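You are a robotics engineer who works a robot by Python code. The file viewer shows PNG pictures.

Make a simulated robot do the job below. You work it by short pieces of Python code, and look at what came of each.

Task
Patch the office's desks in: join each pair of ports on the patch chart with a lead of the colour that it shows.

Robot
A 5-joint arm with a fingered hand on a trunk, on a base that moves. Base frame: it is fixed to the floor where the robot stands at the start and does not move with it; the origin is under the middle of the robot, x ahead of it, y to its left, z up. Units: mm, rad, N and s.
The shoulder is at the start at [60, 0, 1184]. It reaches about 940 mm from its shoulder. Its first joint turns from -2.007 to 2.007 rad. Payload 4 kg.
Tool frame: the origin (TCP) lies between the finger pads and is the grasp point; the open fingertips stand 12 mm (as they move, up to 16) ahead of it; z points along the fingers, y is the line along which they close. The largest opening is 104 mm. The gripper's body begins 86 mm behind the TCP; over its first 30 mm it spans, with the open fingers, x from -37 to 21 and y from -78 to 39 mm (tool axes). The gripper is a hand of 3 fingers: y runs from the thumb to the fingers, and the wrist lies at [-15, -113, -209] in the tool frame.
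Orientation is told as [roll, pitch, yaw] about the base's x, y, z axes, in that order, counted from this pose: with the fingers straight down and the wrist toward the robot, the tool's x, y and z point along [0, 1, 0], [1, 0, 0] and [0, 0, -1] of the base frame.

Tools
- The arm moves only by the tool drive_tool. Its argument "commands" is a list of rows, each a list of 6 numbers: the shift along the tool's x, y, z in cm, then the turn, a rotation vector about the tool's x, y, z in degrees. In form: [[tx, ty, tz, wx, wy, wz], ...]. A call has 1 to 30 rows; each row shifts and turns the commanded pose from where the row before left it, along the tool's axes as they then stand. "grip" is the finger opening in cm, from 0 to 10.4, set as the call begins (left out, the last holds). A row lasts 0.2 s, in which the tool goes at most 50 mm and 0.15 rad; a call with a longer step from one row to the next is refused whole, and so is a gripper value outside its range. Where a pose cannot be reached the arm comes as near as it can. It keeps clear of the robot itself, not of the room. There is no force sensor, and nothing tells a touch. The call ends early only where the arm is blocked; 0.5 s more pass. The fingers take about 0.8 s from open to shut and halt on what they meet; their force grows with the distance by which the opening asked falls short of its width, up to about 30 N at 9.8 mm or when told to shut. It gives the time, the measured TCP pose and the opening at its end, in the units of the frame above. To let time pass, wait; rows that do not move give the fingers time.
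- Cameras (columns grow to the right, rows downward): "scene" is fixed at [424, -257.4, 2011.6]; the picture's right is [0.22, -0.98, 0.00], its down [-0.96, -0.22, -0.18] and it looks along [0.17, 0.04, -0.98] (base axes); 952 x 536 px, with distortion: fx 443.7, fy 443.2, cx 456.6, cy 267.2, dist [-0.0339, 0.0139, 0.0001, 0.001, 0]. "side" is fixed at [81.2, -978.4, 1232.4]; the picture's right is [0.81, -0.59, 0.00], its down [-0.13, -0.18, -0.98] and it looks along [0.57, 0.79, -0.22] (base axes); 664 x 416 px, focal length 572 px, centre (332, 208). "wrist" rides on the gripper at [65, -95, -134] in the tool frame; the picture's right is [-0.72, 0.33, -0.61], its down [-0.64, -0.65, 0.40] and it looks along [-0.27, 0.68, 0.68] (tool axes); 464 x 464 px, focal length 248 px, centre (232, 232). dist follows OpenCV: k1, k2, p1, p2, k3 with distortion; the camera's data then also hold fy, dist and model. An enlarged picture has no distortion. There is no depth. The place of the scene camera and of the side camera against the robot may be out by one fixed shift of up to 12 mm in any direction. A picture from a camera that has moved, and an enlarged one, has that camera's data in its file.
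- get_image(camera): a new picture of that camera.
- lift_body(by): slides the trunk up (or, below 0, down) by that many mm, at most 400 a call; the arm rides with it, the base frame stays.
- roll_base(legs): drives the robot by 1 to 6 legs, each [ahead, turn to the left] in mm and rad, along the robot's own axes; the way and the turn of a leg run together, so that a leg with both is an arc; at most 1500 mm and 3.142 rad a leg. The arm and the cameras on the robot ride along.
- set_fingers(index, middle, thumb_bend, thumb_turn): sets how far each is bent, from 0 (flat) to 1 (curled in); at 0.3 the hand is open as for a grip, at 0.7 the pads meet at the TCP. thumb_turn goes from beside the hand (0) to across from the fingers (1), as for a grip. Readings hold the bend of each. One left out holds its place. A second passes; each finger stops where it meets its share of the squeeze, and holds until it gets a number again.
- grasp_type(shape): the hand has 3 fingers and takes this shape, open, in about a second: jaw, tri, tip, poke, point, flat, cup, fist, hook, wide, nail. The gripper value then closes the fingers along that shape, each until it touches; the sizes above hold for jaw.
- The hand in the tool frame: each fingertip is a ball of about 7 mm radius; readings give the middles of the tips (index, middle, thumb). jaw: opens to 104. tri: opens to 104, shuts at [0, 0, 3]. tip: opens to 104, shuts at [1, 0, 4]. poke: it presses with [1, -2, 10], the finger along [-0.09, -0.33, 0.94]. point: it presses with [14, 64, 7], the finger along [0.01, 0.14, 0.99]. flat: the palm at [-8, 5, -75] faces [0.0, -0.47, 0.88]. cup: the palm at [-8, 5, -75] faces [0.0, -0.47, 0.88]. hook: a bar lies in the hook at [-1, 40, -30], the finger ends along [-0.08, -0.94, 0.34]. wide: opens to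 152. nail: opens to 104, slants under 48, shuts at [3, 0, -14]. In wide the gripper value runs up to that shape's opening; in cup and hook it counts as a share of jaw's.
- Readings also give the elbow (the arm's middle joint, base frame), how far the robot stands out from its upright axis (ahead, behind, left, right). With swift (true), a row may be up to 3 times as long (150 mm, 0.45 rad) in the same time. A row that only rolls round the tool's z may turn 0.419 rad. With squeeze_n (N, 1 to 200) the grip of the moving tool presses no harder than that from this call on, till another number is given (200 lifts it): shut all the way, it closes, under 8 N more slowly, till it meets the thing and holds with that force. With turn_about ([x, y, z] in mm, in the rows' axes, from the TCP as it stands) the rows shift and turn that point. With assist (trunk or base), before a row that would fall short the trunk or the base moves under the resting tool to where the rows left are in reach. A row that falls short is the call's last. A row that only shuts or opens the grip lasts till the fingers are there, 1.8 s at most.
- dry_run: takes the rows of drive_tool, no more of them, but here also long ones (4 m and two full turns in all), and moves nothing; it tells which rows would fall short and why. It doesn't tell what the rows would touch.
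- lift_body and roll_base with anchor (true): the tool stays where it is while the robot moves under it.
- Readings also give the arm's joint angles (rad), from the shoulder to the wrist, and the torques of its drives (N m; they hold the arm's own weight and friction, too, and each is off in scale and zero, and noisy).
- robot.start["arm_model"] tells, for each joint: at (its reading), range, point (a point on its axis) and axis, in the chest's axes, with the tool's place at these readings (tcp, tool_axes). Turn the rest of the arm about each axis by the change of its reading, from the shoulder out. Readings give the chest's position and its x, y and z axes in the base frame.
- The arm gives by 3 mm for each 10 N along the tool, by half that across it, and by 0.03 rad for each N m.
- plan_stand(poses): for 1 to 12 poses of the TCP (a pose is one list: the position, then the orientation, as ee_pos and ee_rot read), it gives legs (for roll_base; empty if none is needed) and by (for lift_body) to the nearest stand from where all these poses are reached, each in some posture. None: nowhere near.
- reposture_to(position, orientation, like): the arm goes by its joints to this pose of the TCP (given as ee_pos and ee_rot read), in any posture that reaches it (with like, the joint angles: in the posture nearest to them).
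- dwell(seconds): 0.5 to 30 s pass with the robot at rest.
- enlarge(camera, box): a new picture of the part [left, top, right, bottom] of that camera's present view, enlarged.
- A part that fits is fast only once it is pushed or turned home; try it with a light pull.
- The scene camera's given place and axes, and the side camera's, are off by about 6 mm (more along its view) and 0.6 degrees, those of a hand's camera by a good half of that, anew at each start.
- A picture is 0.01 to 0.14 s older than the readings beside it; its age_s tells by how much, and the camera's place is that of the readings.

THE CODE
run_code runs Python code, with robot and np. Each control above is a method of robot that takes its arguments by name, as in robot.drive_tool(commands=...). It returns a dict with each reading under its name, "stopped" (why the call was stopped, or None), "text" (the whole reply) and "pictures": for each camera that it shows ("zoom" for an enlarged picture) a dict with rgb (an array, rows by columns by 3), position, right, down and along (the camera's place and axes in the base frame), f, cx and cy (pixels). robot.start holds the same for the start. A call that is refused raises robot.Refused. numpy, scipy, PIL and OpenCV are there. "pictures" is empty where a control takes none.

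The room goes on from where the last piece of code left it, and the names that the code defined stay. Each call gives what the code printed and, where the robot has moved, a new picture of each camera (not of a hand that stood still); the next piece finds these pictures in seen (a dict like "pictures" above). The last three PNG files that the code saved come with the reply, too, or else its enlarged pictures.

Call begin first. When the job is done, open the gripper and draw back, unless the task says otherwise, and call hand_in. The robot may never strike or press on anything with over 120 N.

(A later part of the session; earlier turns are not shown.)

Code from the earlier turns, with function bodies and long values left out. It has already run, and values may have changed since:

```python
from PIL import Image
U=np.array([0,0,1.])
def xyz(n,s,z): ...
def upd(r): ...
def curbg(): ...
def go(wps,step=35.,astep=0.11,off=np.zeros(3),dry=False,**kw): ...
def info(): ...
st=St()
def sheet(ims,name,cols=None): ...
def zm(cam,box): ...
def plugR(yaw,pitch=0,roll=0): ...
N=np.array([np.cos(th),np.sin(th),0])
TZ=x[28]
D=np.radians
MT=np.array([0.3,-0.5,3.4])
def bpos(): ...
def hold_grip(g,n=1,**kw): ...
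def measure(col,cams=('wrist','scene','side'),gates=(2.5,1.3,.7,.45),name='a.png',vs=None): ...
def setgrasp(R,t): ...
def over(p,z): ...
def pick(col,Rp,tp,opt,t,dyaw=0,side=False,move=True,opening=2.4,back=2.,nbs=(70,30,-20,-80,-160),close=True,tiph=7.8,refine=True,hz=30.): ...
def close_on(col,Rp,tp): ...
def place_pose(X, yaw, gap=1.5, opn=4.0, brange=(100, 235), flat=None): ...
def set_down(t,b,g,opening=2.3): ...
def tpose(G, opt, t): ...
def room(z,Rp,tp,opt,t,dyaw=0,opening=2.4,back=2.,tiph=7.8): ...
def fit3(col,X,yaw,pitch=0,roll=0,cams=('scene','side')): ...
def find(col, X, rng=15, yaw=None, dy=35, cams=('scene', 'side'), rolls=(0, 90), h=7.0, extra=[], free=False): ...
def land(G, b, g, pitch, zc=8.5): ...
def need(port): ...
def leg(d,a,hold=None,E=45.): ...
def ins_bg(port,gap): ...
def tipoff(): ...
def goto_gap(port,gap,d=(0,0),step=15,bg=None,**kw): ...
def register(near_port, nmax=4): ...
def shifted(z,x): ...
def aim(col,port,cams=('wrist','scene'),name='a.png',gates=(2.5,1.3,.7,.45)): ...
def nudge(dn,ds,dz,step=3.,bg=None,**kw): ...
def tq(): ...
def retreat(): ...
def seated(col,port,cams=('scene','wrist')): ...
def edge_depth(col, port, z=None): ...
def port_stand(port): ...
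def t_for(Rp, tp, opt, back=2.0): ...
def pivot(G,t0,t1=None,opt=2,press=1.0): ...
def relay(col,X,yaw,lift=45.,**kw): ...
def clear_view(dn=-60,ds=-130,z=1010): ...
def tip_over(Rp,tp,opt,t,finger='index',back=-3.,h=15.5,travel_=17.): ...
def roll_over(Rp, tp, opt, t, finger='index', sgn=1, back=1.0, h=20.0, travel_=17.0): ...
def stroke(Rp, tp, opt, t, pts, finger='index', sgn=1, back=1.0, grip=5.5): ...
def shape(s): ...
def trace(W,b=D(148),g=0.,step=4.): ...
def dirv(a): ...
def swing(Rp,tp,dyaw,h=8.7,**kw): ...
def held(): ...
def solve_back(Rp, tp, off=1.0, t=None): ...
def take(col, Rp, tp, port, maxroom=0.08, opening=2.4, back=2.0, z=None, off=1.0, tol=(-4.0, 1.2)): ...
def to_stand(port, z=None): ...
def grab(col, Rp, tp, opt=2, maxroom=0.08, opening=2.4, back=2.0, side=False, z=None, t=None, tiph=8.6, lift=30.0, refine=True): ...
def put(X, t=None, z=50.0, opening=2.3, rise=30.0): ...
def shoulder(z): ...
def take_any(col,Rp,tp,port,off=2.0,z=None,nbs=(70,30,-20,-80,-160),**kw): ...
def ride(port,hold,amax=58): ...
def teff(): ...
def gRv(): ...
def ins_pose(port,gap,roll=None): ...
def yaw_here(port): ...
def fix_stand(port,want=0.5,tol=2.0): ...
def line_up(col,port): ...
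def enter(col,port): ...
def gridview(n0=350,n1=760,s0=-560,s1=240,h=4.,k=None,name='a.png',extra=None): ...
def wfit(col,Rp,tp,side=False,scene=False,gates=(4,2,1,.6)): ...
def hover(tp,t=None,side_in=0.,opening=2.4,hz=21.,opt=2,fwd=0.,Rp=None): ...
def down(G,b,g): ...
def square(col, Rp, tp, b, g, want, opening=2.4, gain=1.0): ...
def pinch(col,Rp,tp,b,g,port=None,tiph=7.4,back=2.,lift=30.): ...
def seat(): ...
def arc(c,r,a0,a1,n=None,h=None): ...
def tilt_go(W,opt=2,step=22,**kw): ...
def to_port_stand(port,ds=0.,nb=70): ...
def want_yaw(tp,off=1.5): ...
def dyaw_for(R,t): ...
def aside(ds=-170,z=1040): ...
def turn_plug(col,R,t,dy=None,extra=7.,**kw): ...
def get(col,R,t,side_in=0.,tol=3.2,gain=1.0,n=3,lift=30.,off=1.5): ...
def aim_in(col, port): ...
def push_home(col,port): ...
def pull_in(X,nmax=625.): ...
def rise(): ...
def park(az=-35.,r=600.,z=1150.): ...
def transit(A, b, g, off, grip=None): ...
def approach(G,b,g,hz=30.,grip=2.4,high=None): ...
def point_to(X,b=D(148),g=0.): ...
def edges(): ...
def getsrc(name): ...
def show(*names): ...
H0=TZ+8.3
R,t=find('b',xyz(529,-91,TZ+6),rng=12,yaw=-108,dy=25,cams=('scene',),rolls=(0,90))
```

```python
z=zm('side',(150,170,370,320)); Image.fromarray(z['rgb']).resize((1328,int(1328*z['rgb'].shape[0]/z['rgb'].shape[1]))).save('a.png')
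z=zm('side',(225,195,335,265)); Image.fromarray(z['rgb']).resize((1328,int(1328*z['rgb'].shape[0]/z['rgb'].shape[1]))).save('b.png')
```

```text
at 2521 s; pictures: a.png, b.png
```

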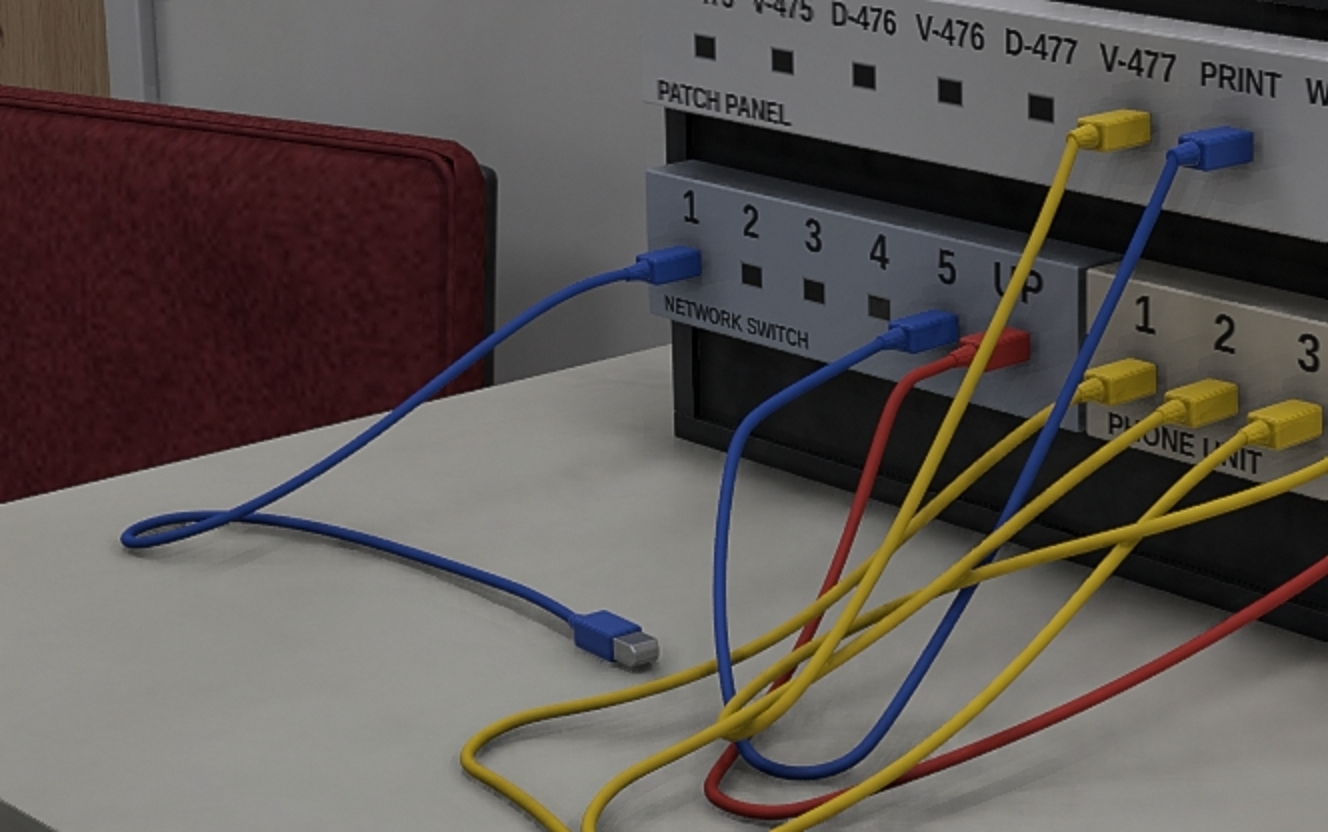

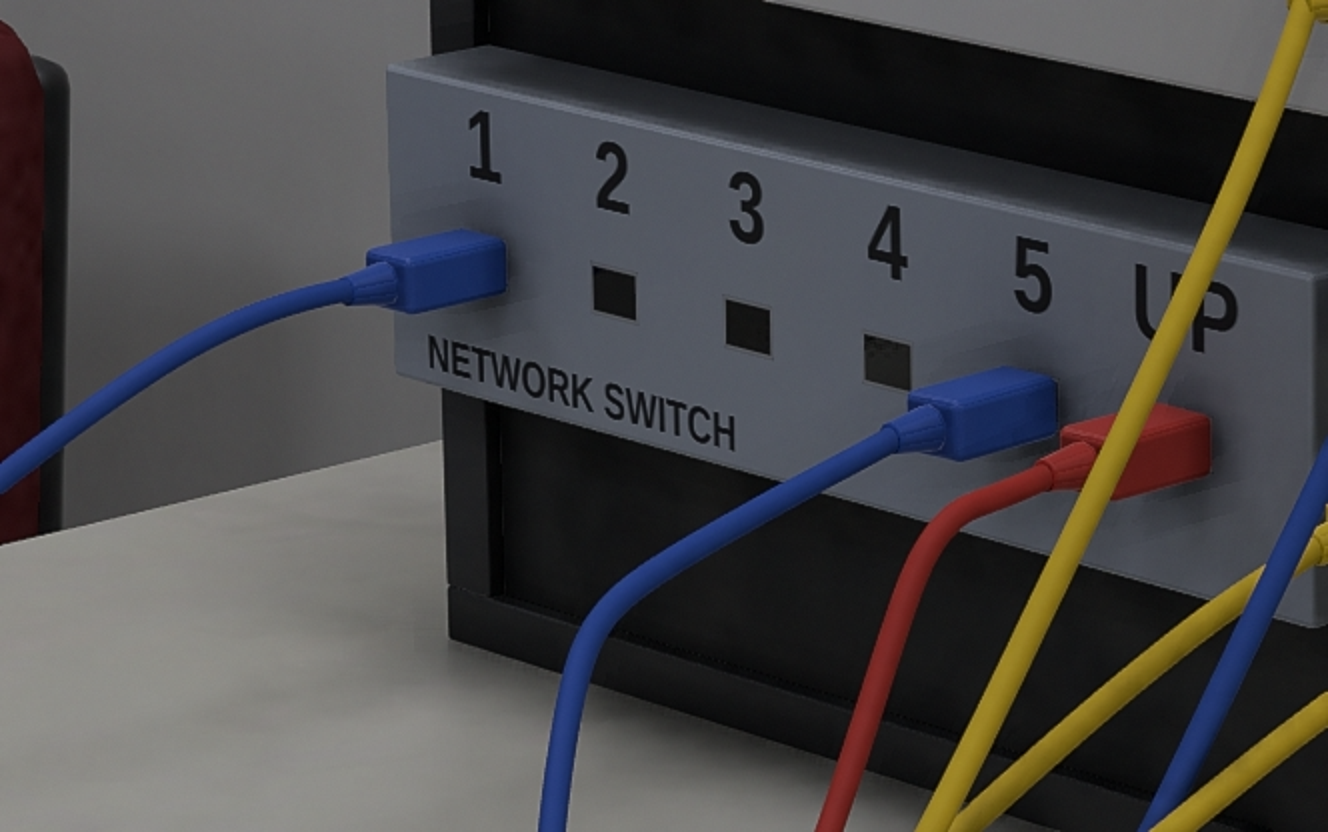

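```python
show('take','grab','take_any','close_on','hold_grip','held','setgrasp','clearance')
R,t=find('b',xyz(584,-91,TZ+6),rng=12,yaw=-93,dy=25,cams=('scene','side'),rolls=(0,90),free=True)
print(t_for(R,t,2),t_for(R,t,1),want_yaw(t))
for tt in (-50,-30,0,30,52): print(tt,np.round(np.degrees(tpose(t,2,tt)[:2])),round(tpose(t,2,tt)[2]))
```

```text
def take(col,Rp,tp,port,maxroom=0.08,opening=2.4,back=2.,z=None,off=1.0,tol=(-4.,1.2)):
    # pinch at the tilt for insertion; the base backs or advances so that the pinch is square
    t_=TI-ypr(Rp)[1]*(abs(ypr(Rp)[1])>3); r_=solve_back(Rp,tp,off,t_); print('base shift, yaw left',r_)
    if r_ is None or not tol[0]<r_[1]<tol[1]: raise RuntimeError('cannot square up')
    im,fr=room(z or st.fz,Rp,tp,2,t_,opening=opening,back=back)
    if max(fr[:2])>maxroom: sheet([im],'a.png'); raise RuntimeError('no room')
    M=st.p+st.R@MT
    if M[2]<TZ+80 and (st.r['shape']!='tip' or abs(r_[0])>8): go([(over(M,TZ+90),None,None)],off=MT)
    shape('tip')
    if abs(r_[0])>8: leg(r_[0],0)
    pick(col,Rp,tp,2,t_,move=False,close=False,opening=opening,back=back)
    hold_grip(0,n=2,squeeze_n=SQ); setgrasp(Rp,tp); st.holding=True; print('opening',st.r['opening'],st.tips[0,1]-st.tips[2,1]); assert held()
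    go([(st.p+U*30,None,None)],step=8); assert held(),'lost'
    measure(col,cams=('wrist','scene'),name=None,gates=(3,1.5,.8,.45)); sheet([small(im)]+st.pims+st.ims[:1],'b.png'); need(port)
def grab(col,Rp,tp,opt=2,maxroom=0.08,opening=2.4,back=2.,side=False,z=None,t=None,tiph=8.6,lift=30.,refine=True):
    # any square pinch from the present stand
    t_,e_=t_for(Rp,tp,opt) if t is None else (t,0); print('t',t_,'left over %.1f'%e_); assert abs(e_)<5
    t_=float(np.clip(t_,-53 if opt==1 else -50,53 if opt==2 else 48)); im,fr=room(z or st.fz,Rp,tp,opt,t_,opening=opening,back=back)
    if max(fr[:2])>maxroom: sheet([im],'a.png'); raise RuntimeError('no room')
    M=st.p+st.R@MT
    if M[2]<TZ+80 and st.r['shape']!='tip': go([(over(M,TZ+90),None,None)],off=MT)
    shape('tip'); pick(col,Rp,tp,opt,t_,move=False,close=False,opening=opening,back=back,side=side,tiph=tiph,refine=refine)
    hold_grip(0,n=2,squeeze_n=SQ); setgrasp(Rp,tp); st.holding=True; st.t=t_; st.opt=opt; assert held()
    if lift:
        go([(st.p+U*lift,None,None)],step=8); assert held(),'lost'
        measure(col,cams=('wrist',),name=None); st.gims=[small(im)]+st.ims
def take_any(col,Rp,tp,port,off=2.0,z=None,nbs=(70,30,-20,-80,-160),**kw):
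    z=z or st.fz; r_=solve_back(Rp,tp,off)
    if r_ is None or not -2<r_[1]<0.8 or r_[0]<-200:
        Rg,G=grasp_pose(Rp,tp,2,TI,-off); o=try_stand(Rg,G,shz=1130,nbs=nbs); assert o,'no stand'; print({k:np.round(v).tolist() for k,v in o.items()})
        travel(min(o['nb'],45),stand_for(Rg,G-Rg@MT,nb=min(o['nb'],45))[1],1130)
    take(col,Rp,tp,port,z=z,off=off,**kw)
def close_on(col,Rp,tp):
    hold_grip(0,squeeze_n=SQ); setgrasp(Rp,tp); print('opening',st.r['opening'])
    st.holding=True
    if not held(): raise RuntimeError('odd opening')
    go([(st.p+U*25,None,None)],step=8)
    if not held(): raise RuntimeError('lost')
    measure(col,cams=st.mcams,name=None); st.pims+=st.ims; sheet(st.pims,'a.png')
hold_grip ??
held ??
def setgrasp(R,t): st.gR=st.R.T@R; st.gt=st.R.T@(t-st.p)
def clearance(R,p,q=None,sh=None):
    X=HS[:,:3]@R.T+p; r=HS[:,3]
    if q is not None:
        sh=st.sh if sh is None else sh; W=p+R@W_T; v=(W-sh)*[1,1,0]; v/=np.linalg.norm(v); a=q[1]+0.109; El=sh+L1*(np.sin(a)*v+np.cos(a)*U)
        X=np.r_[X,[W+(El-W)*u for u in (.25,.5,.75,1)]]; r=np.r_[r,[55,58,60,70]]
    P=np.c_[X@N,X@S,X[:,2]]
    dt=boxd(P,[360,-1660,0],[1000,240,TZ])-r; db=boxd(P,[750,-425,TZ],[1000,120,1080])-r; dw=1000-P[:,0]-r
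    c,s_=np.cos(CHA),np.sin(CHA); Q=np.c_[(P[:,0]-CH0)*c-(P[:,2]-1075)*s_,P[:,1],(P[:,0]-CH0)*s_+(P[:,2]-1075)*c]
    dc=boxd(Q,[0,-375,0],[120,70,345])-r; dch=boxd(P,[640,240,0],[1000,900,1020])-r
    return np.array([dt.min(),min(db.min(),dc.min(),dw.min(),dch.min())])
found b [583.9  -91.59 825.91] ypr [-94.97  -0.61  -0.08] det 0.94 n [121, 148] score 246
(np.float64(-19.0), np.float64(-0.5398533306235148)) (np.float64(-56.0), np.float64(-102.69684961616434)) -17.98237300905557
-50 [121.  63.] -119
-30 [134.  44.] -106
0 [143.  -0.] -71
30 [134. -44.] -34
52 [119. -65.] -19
at 2521 s; pictures: 2945_zoom.png, 2946_zoom.png, 2947_zoom.png
```

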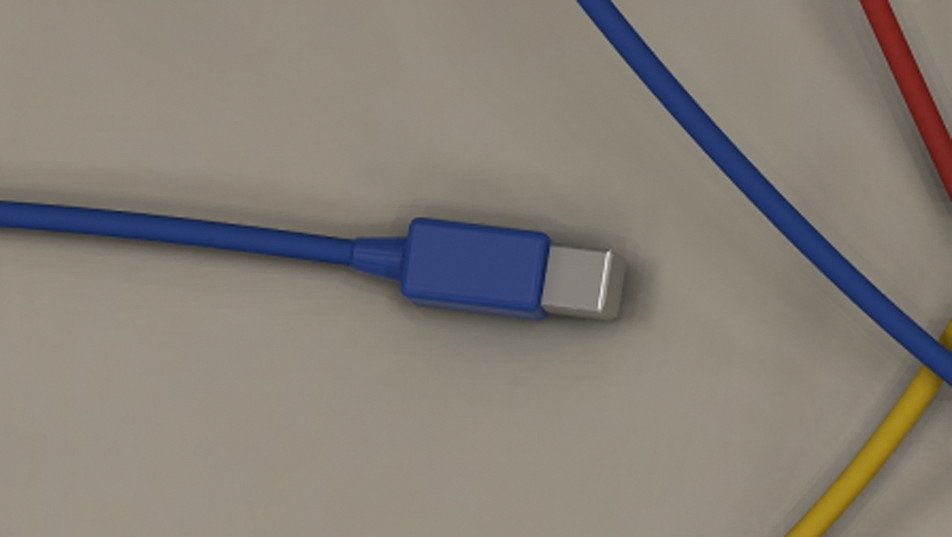

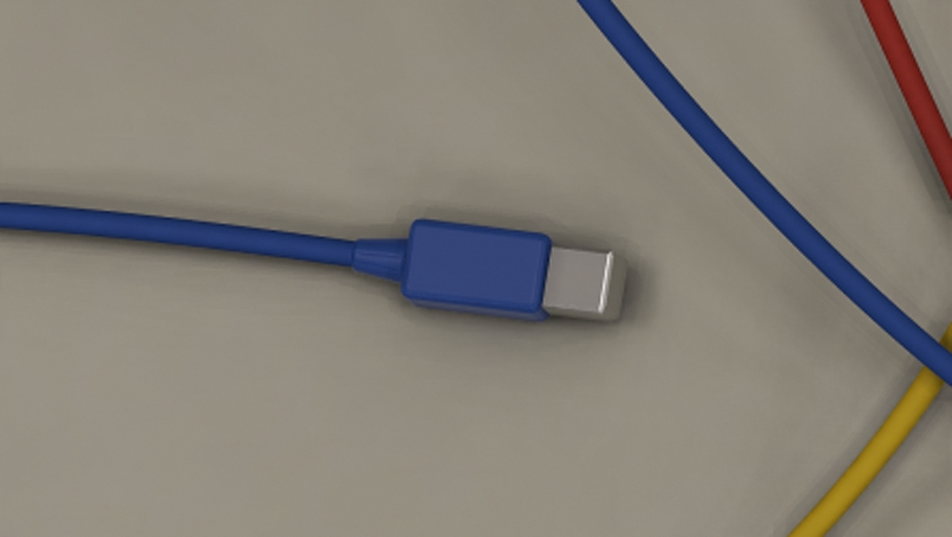

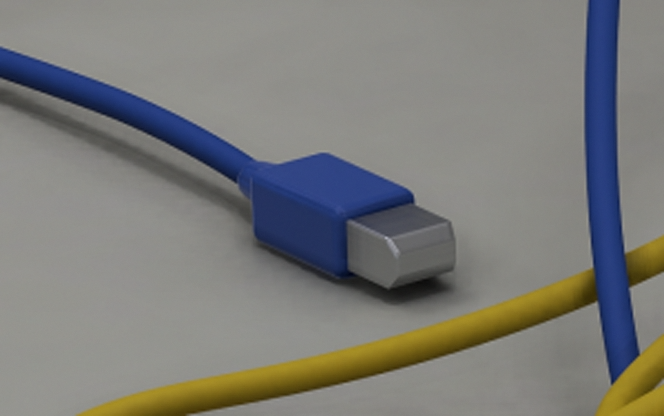

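```python
R,t=find('b',xyz(584,-91,TZ+6),rng=8,yaw=-95,dy=15,cams=('scene',),rolls=(0,))
b,g,y=hover(t,t=-19.); R,t=wfit('b',R,t)
pinch('b',R,t,b,g,tiph=8.0,lift=0)
y=pivot(xyz(572,-70,TZ+8),-19.,52.,press=-0.8); print('yaw now',y)
hold_grip(2.3,2); st.holding=False
go([(st.p+U*35,None,None)],step=9)
park(-25,600,1120)
o=gridview(400,780,-300,240,name='a.png')
```

```text
found b [584.33 -91.6  825.91] ypr [-94.08  -0.69   7.78] det 0.94 n [159] score 125
hand yaw -95.7
wfit [583.29 -91.16 825.85] [-94.94  -0.5    0.03] [110]
down err [-0.22 -0.1   0.88]
yaw now -16.76943527706138
at 2549 s; pictures: scene, wrist, side, a.png
```

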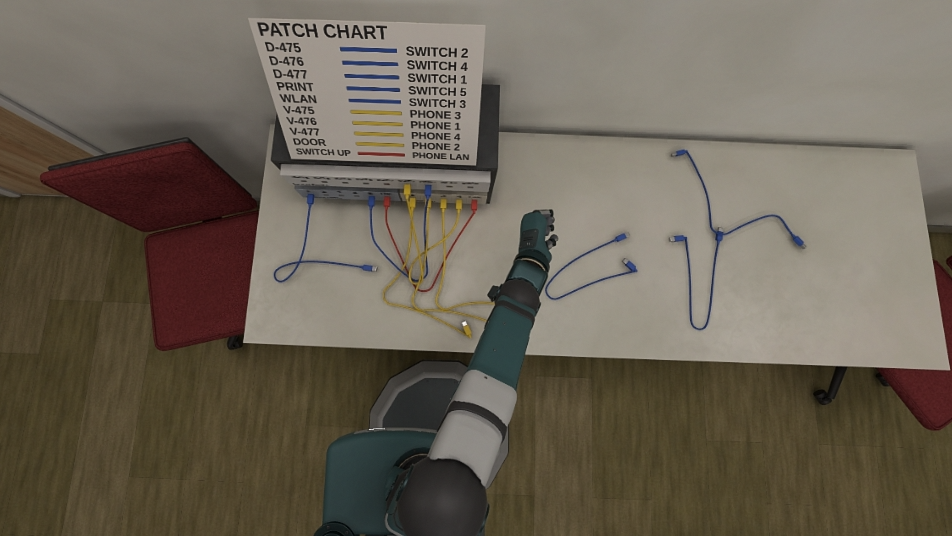

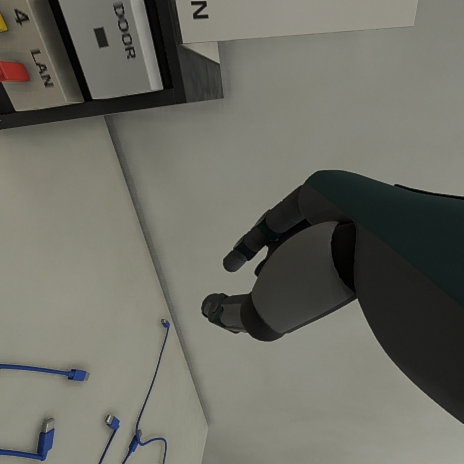

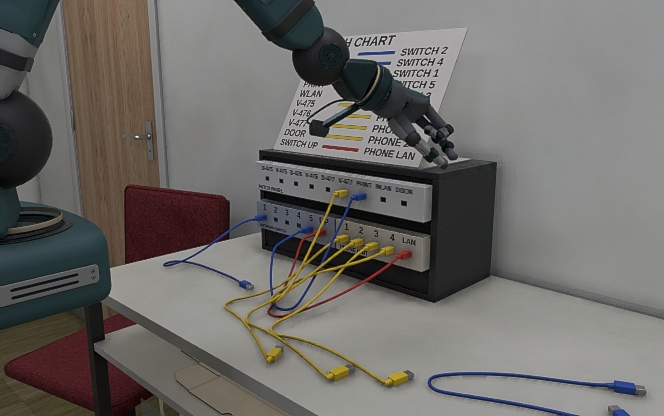

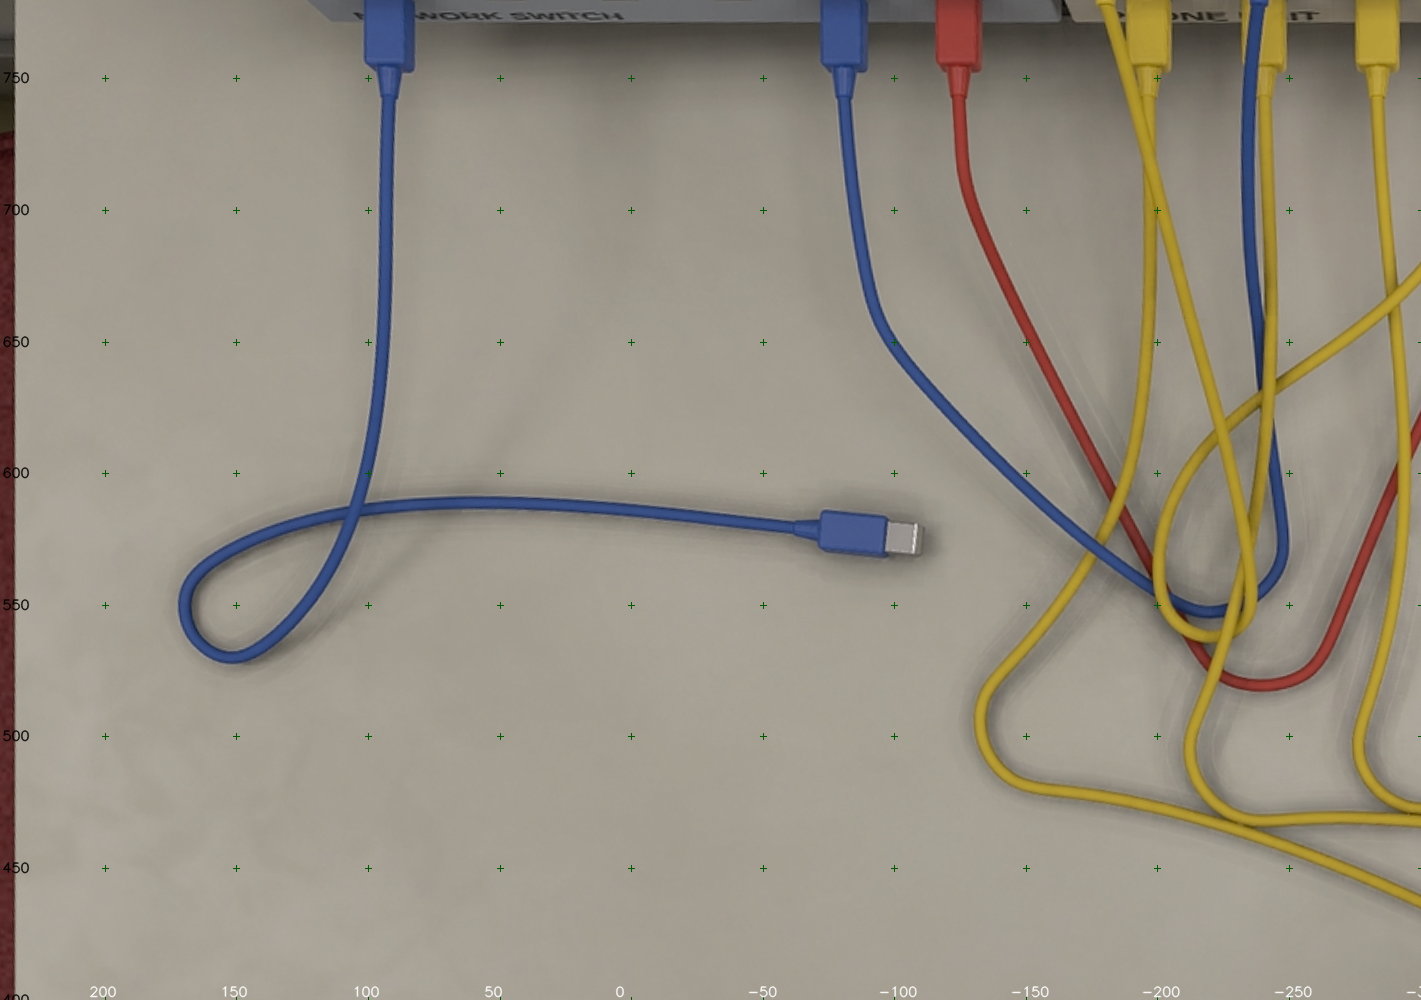

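```python
show('turn_to','drive_to','ride')
R,t=find('b',xyz(577,-85,TZ+6),rng=8,yaw=-95,dy=15,cams=('scene',),rolls=(0,))
tt,e_=t_for(R,t,2); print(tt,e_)
shoulder(1100)
b,g,y=hover(t,t=tt); R,t=wfit('b',R,t)
pinch('b',R,t,b,g,tiph=7.4,lift=25); st.t=tt; st.opt=2; sheet(st.pims,'b.png'); print(bpos())
```

```text
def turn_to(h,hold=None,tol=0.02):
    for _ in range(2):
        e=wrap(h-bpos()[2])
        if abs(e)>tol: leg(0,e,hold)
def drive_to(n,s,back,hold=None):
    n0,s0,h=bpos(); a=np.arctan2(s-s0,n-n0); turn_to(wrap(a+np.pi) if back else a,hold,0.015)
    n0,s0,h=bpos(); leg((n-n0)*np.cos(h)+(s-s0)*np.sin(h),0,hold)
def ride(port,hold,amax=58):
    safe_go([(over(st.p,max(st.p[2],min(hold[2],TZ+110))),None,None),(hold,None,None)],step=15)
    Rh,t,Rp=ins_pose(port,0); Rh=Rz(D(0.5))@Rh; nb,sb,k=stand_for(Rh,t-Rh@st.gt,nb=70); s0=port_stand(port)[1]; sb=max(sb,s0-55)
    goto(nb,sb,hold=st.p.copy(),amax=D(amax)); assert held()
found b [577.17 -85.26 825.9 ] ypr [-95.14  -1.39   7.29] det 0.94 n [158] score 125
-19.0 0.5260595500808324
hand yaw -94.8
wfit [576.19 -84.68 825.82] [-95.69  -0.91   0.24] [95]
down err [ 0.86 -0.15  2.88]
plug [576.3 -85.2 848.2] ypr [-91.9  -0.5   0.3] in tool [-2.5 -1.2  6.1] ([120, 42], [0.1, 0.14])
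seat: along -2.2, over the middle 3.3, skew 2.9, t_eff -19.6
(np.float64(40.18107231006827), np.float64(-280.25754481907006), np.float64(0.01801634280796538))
at 2561 s; pictures: scene, wrist, side, b.png
```

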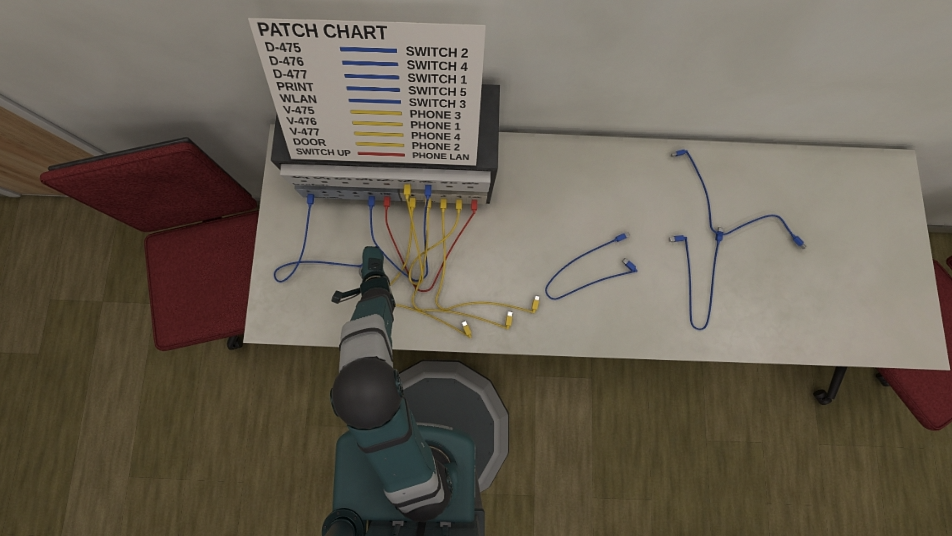

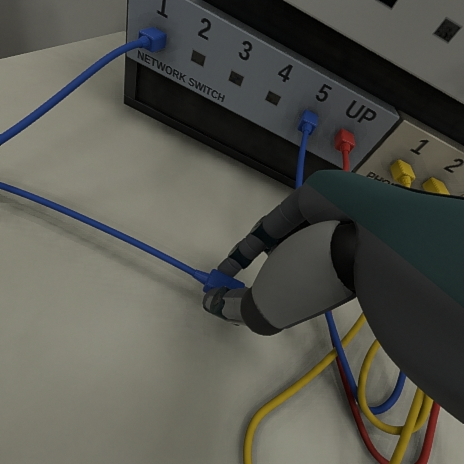

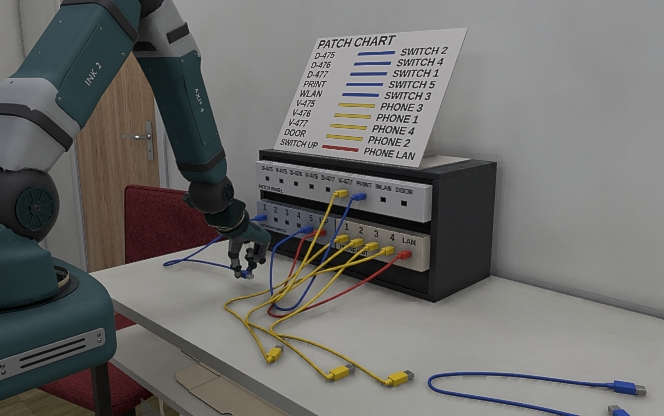

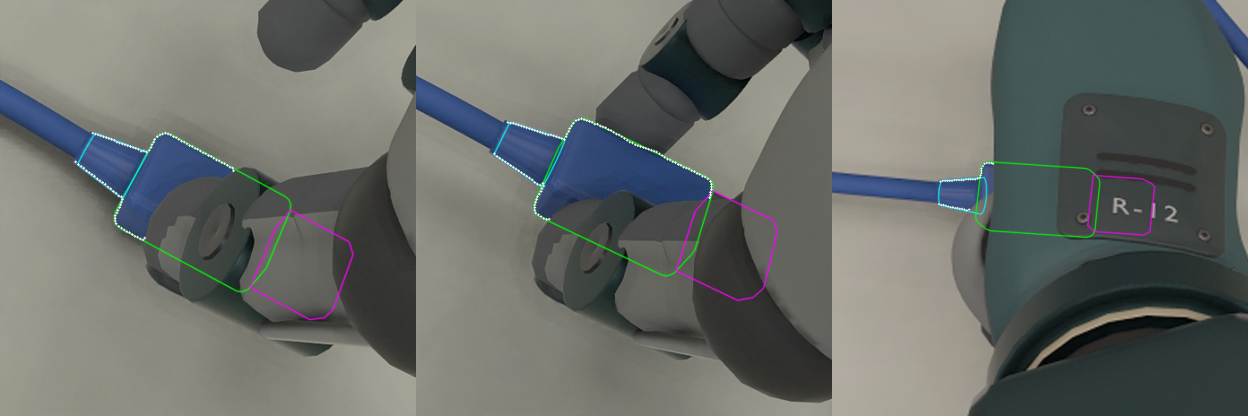

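```python
M=st.p+st.R@MT; _,b,g=curbg()
go([(over(M,TZ+14),b,g)],off=MT,step=5); go([(over(M,TZ+9.2),b,g)],off=MT,step=3)
hold_grip(2.3,2); st.holding=False; st.pims=[]
R,t=wfit('b',st.plug[0],over(st.plug[1],TZ+5.9)); print(st.tips, (st.p+st.tips@st.R.T)[:,2]-TZ)
tt,e_=t_for(R,t,2); b,g,y=tpose(t,2,tt); print(tt,y)
pinch('b',R,t,b,g,tiph=7.2,lift=25); st.t=tt; sheet(st.pims,'b.png')
```

```text
wfit [573.38 -84.79 825.7 ] [-95.43  -0.37  -0.6 ] [143]
[[  0.4  19.3   3.6]
 [ -8.4  -2.8 -48.3]
 [ -0.2 -20.    3.3]] [ 9.4  55.57  9.53]
-20.0 -95.75055557660762
err [-0.7   0.29  2.5 ]
plug [572.5 -84.3 847.3] ypr [-94.3  -1.3  -0.1] in tool [-1.7 -0.3  8.2] ([122, 49], [0.1, 0.12])
seat: along -0.7, over the middle 4.9, skew 1.2, t_eff -21.3
at 2568 s; pictures: scene, wrist, side, b.png
```

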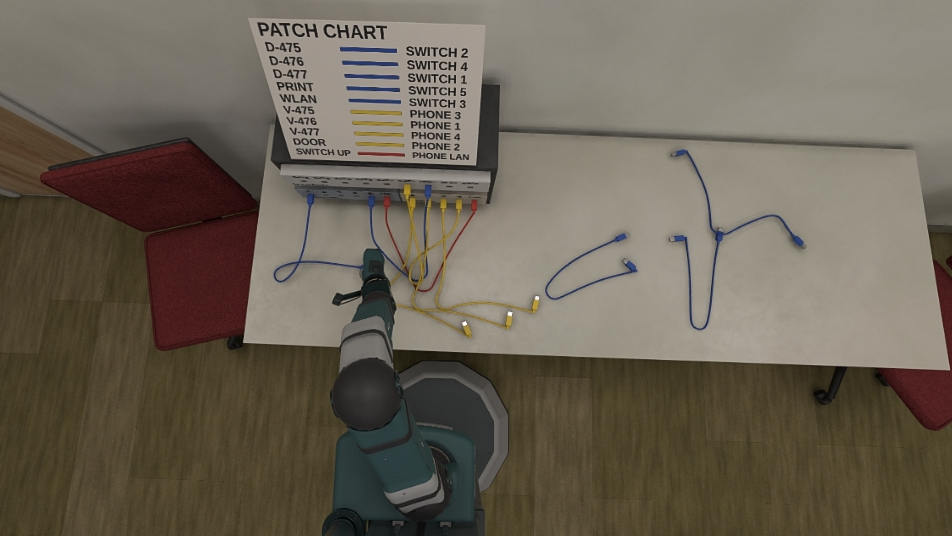

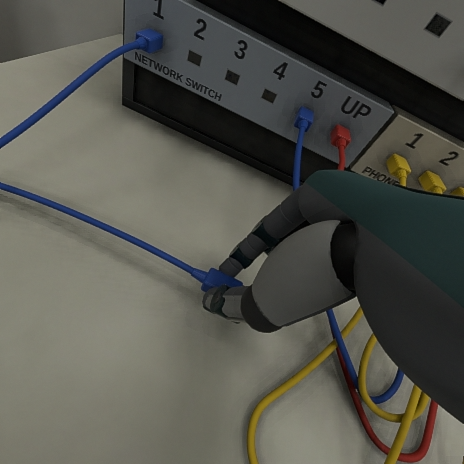

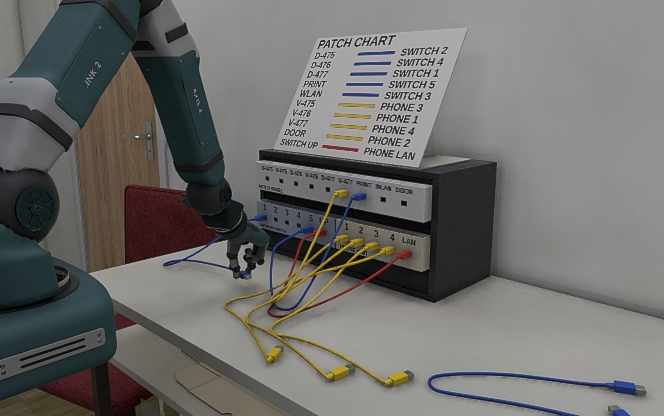

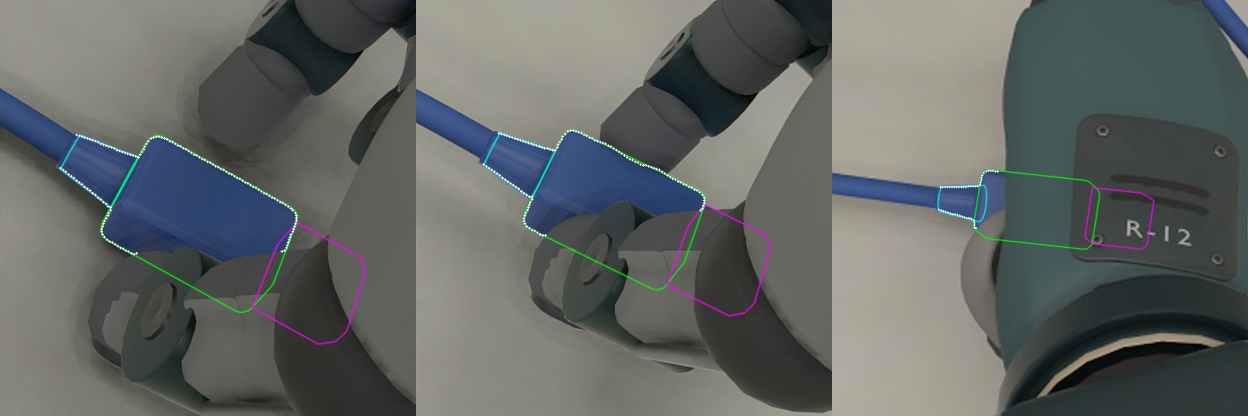

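```python
M=st.p+st.R@MT; _,b,g=curbg()
go([(over(M,TZ+11),b,g)],off=MT,step=4)
W=[(560,-80,11,0),(545,-72,10.5,20),(520,-65,10.5,40),(490,-60,10.5,52),(465,-55,10.5,52)]
tilt_go(W,step=10,mt=0); print(held(),st.r['opening'])
setgrasp(plugR(D(tpose(st.p+st.R@MT,2,52)[2])),over(st.p+st.R@MT,TZ+6))
upd(robot.dwell(seconds=25)); print(held())
measure('b',cams=('wrist','scene'),name='b.png',gates=(4,2,1,.5)); seat()
o=gridview(400,780,-300,240,name='a.png')
```

```text
Traceback (most recent call last):
  File "code186", line 4, in <module>
    tilt_go(W,step=10,mt=0); print(held(),st.r['opening'])
    ~~~~~~~^^^^^^^^^^^^^^^^
RuntimeError: out of reach at [462.61 -54.13 832.74] q=[-0.6   0.73  0.    2.57  0.   -1.21 -1.13] D=267
at 2570 s; pictures: scene, wrist, side
```

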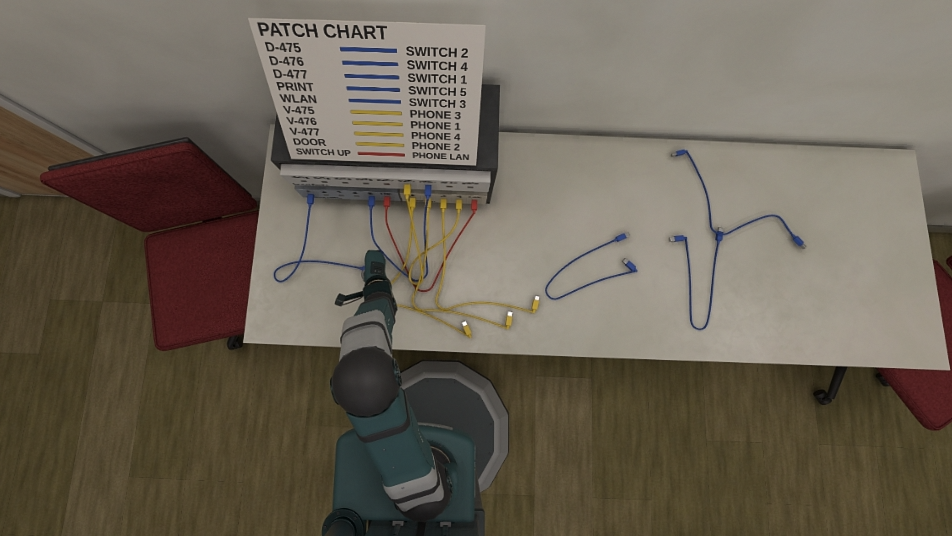

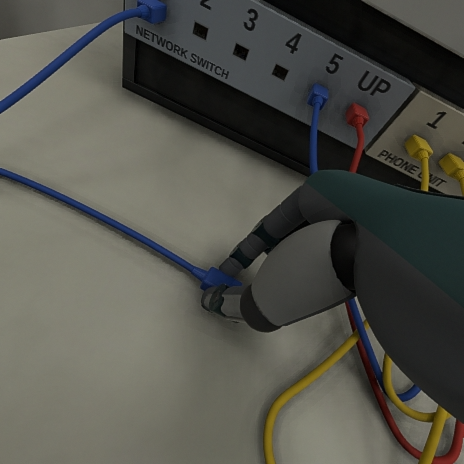

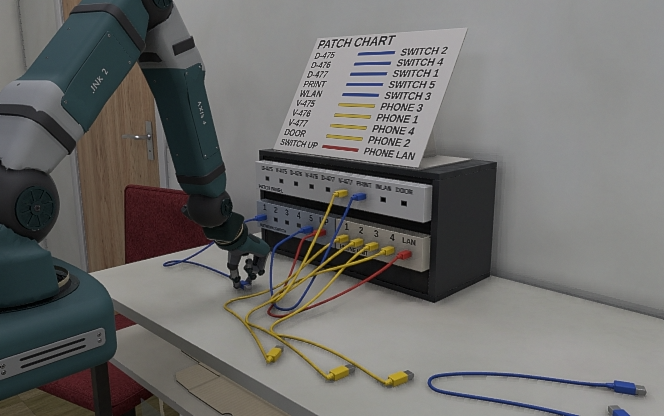

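```python
go([(st.p+U*8,None,None)],step=4); shoulder(1160)
M=st.p+st.R@MT; go([(over(M,TZ+11),None,None)],off=MT,step=4)
W=[(560,-80,11,0),(545,-72,10.5,20),(520,-65,10.5,40),(495,-62,10.5,52),(475,-62,10.5,52)]
tilt_go(W,step=10,mt=0); print(held(),st.r['opening'])
setgrasp(plugR(D(tpose(st.p+st.R@MT,2,52)[2])),over(st.p+st.R@MT,TZ+6))
upd(robot.dwell(seconds=25)); print(held())
measure('b',cams=('wrist','scene'),name='b.png',gates=(4,2,1,.5)); seat()
o=gridview(400,780,-300,240,name='a.png')
```

```text
True 7.6
True
plug [476.9 -63.7 828.9] ypr [-17.6 -17.    0.5] in tool [ 1.  -1.2  6. ] ([103, 95], [0.17, 0.15])
seat: along -1.8, over the middle 1.2, skew -6.9, t_eff 34.5
at 2603 s; pictures: scene, wrist, side, b.png, a.png
```

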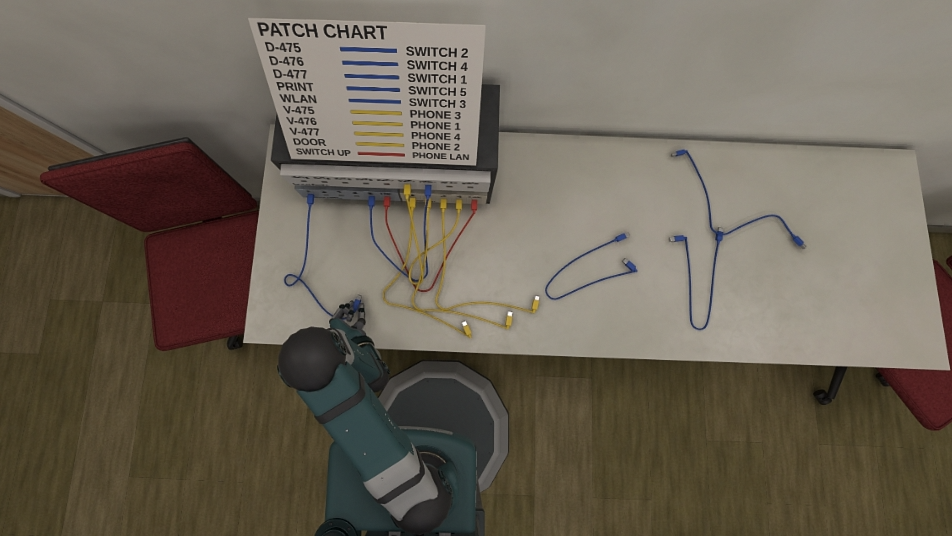

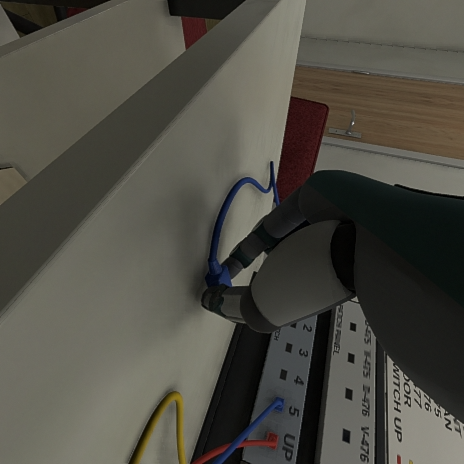

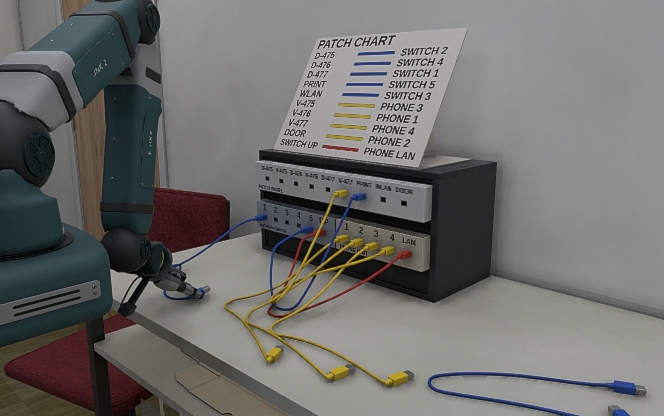

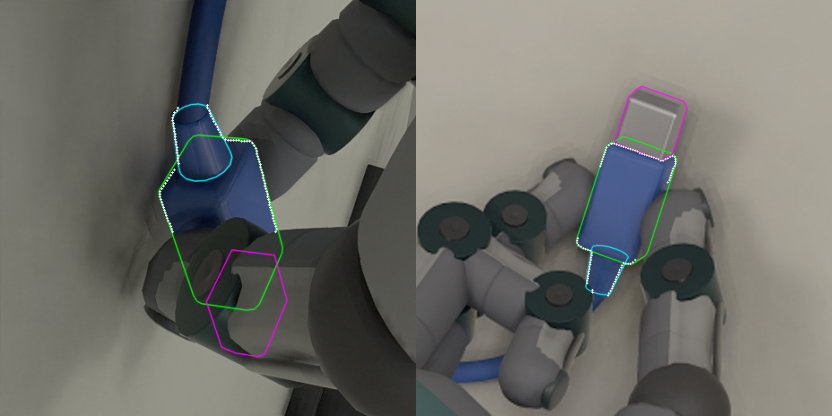

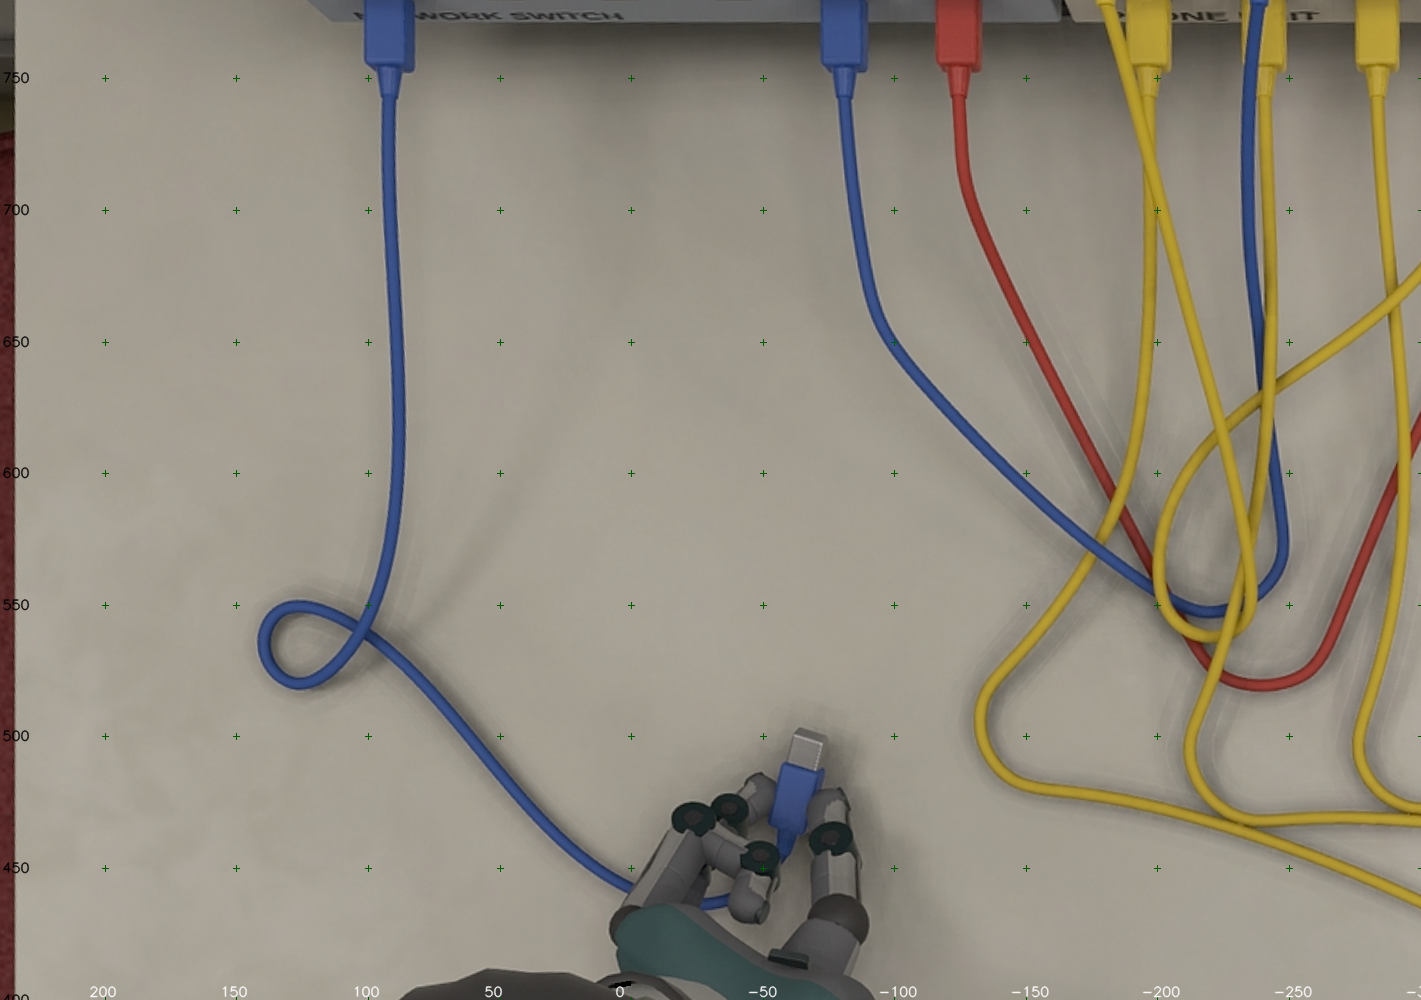

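```python
M=st.p+st.R@MT; go([(over(M,TZ+7.5),None,None)],off=MT,step=2)
hold_grip(2.6,3); st.holding=False
go([(st.p+U*35,None,None)],step=7)
go([(st.p+U*80+N*60,None,None)],step=20); park(-25,600,1120)
o=gridview(370,780,-300,240,name='a.png')
```

```text
at 2614 s; pictures: scene, wrist, side, a.png
```

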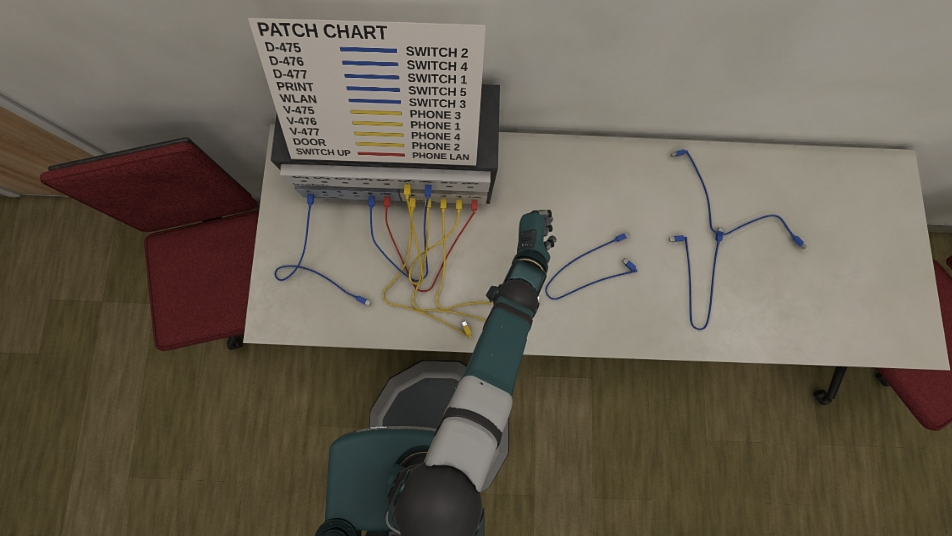

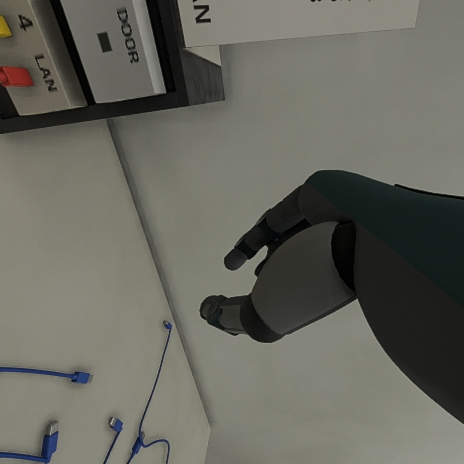

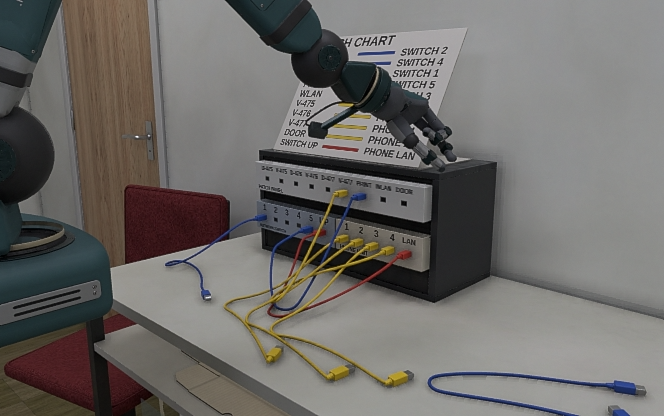

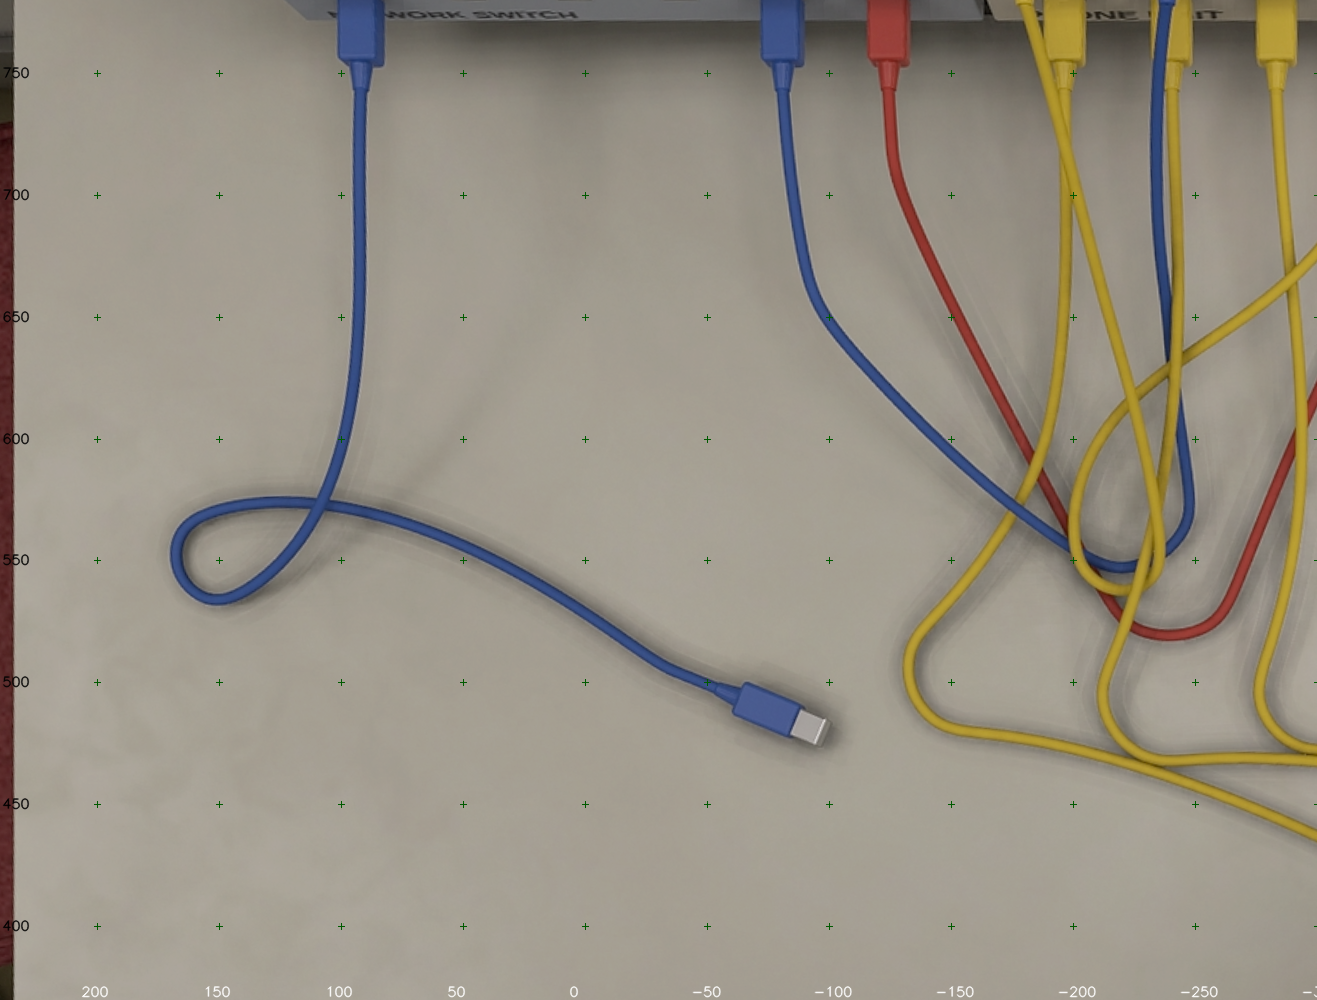

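```python
shoulder(1150)
trace([xyz(480,-50,H0),xyz(510,-56,H0),xyz(535,-60,H0),xyz(553,-62,H0)],step=5)
park(-25,600,1120)
o=gridview(370,780,-300,240,name='a.png')
R,t=find('b',xyz(560,-88,TZ+6),rng=25,yaw=-90,dy=30,cams=('scene',),rolls=(0,))
```

```text
down err [-0.13 -1.35 -0.7 ]
found b [562.32 -89.31 825.9 ] ypr [-90.92  -2.01   7.48] det 0.93 n [158] score 127
at 2636 s; pictures: scene, wrist, side, a.png
```

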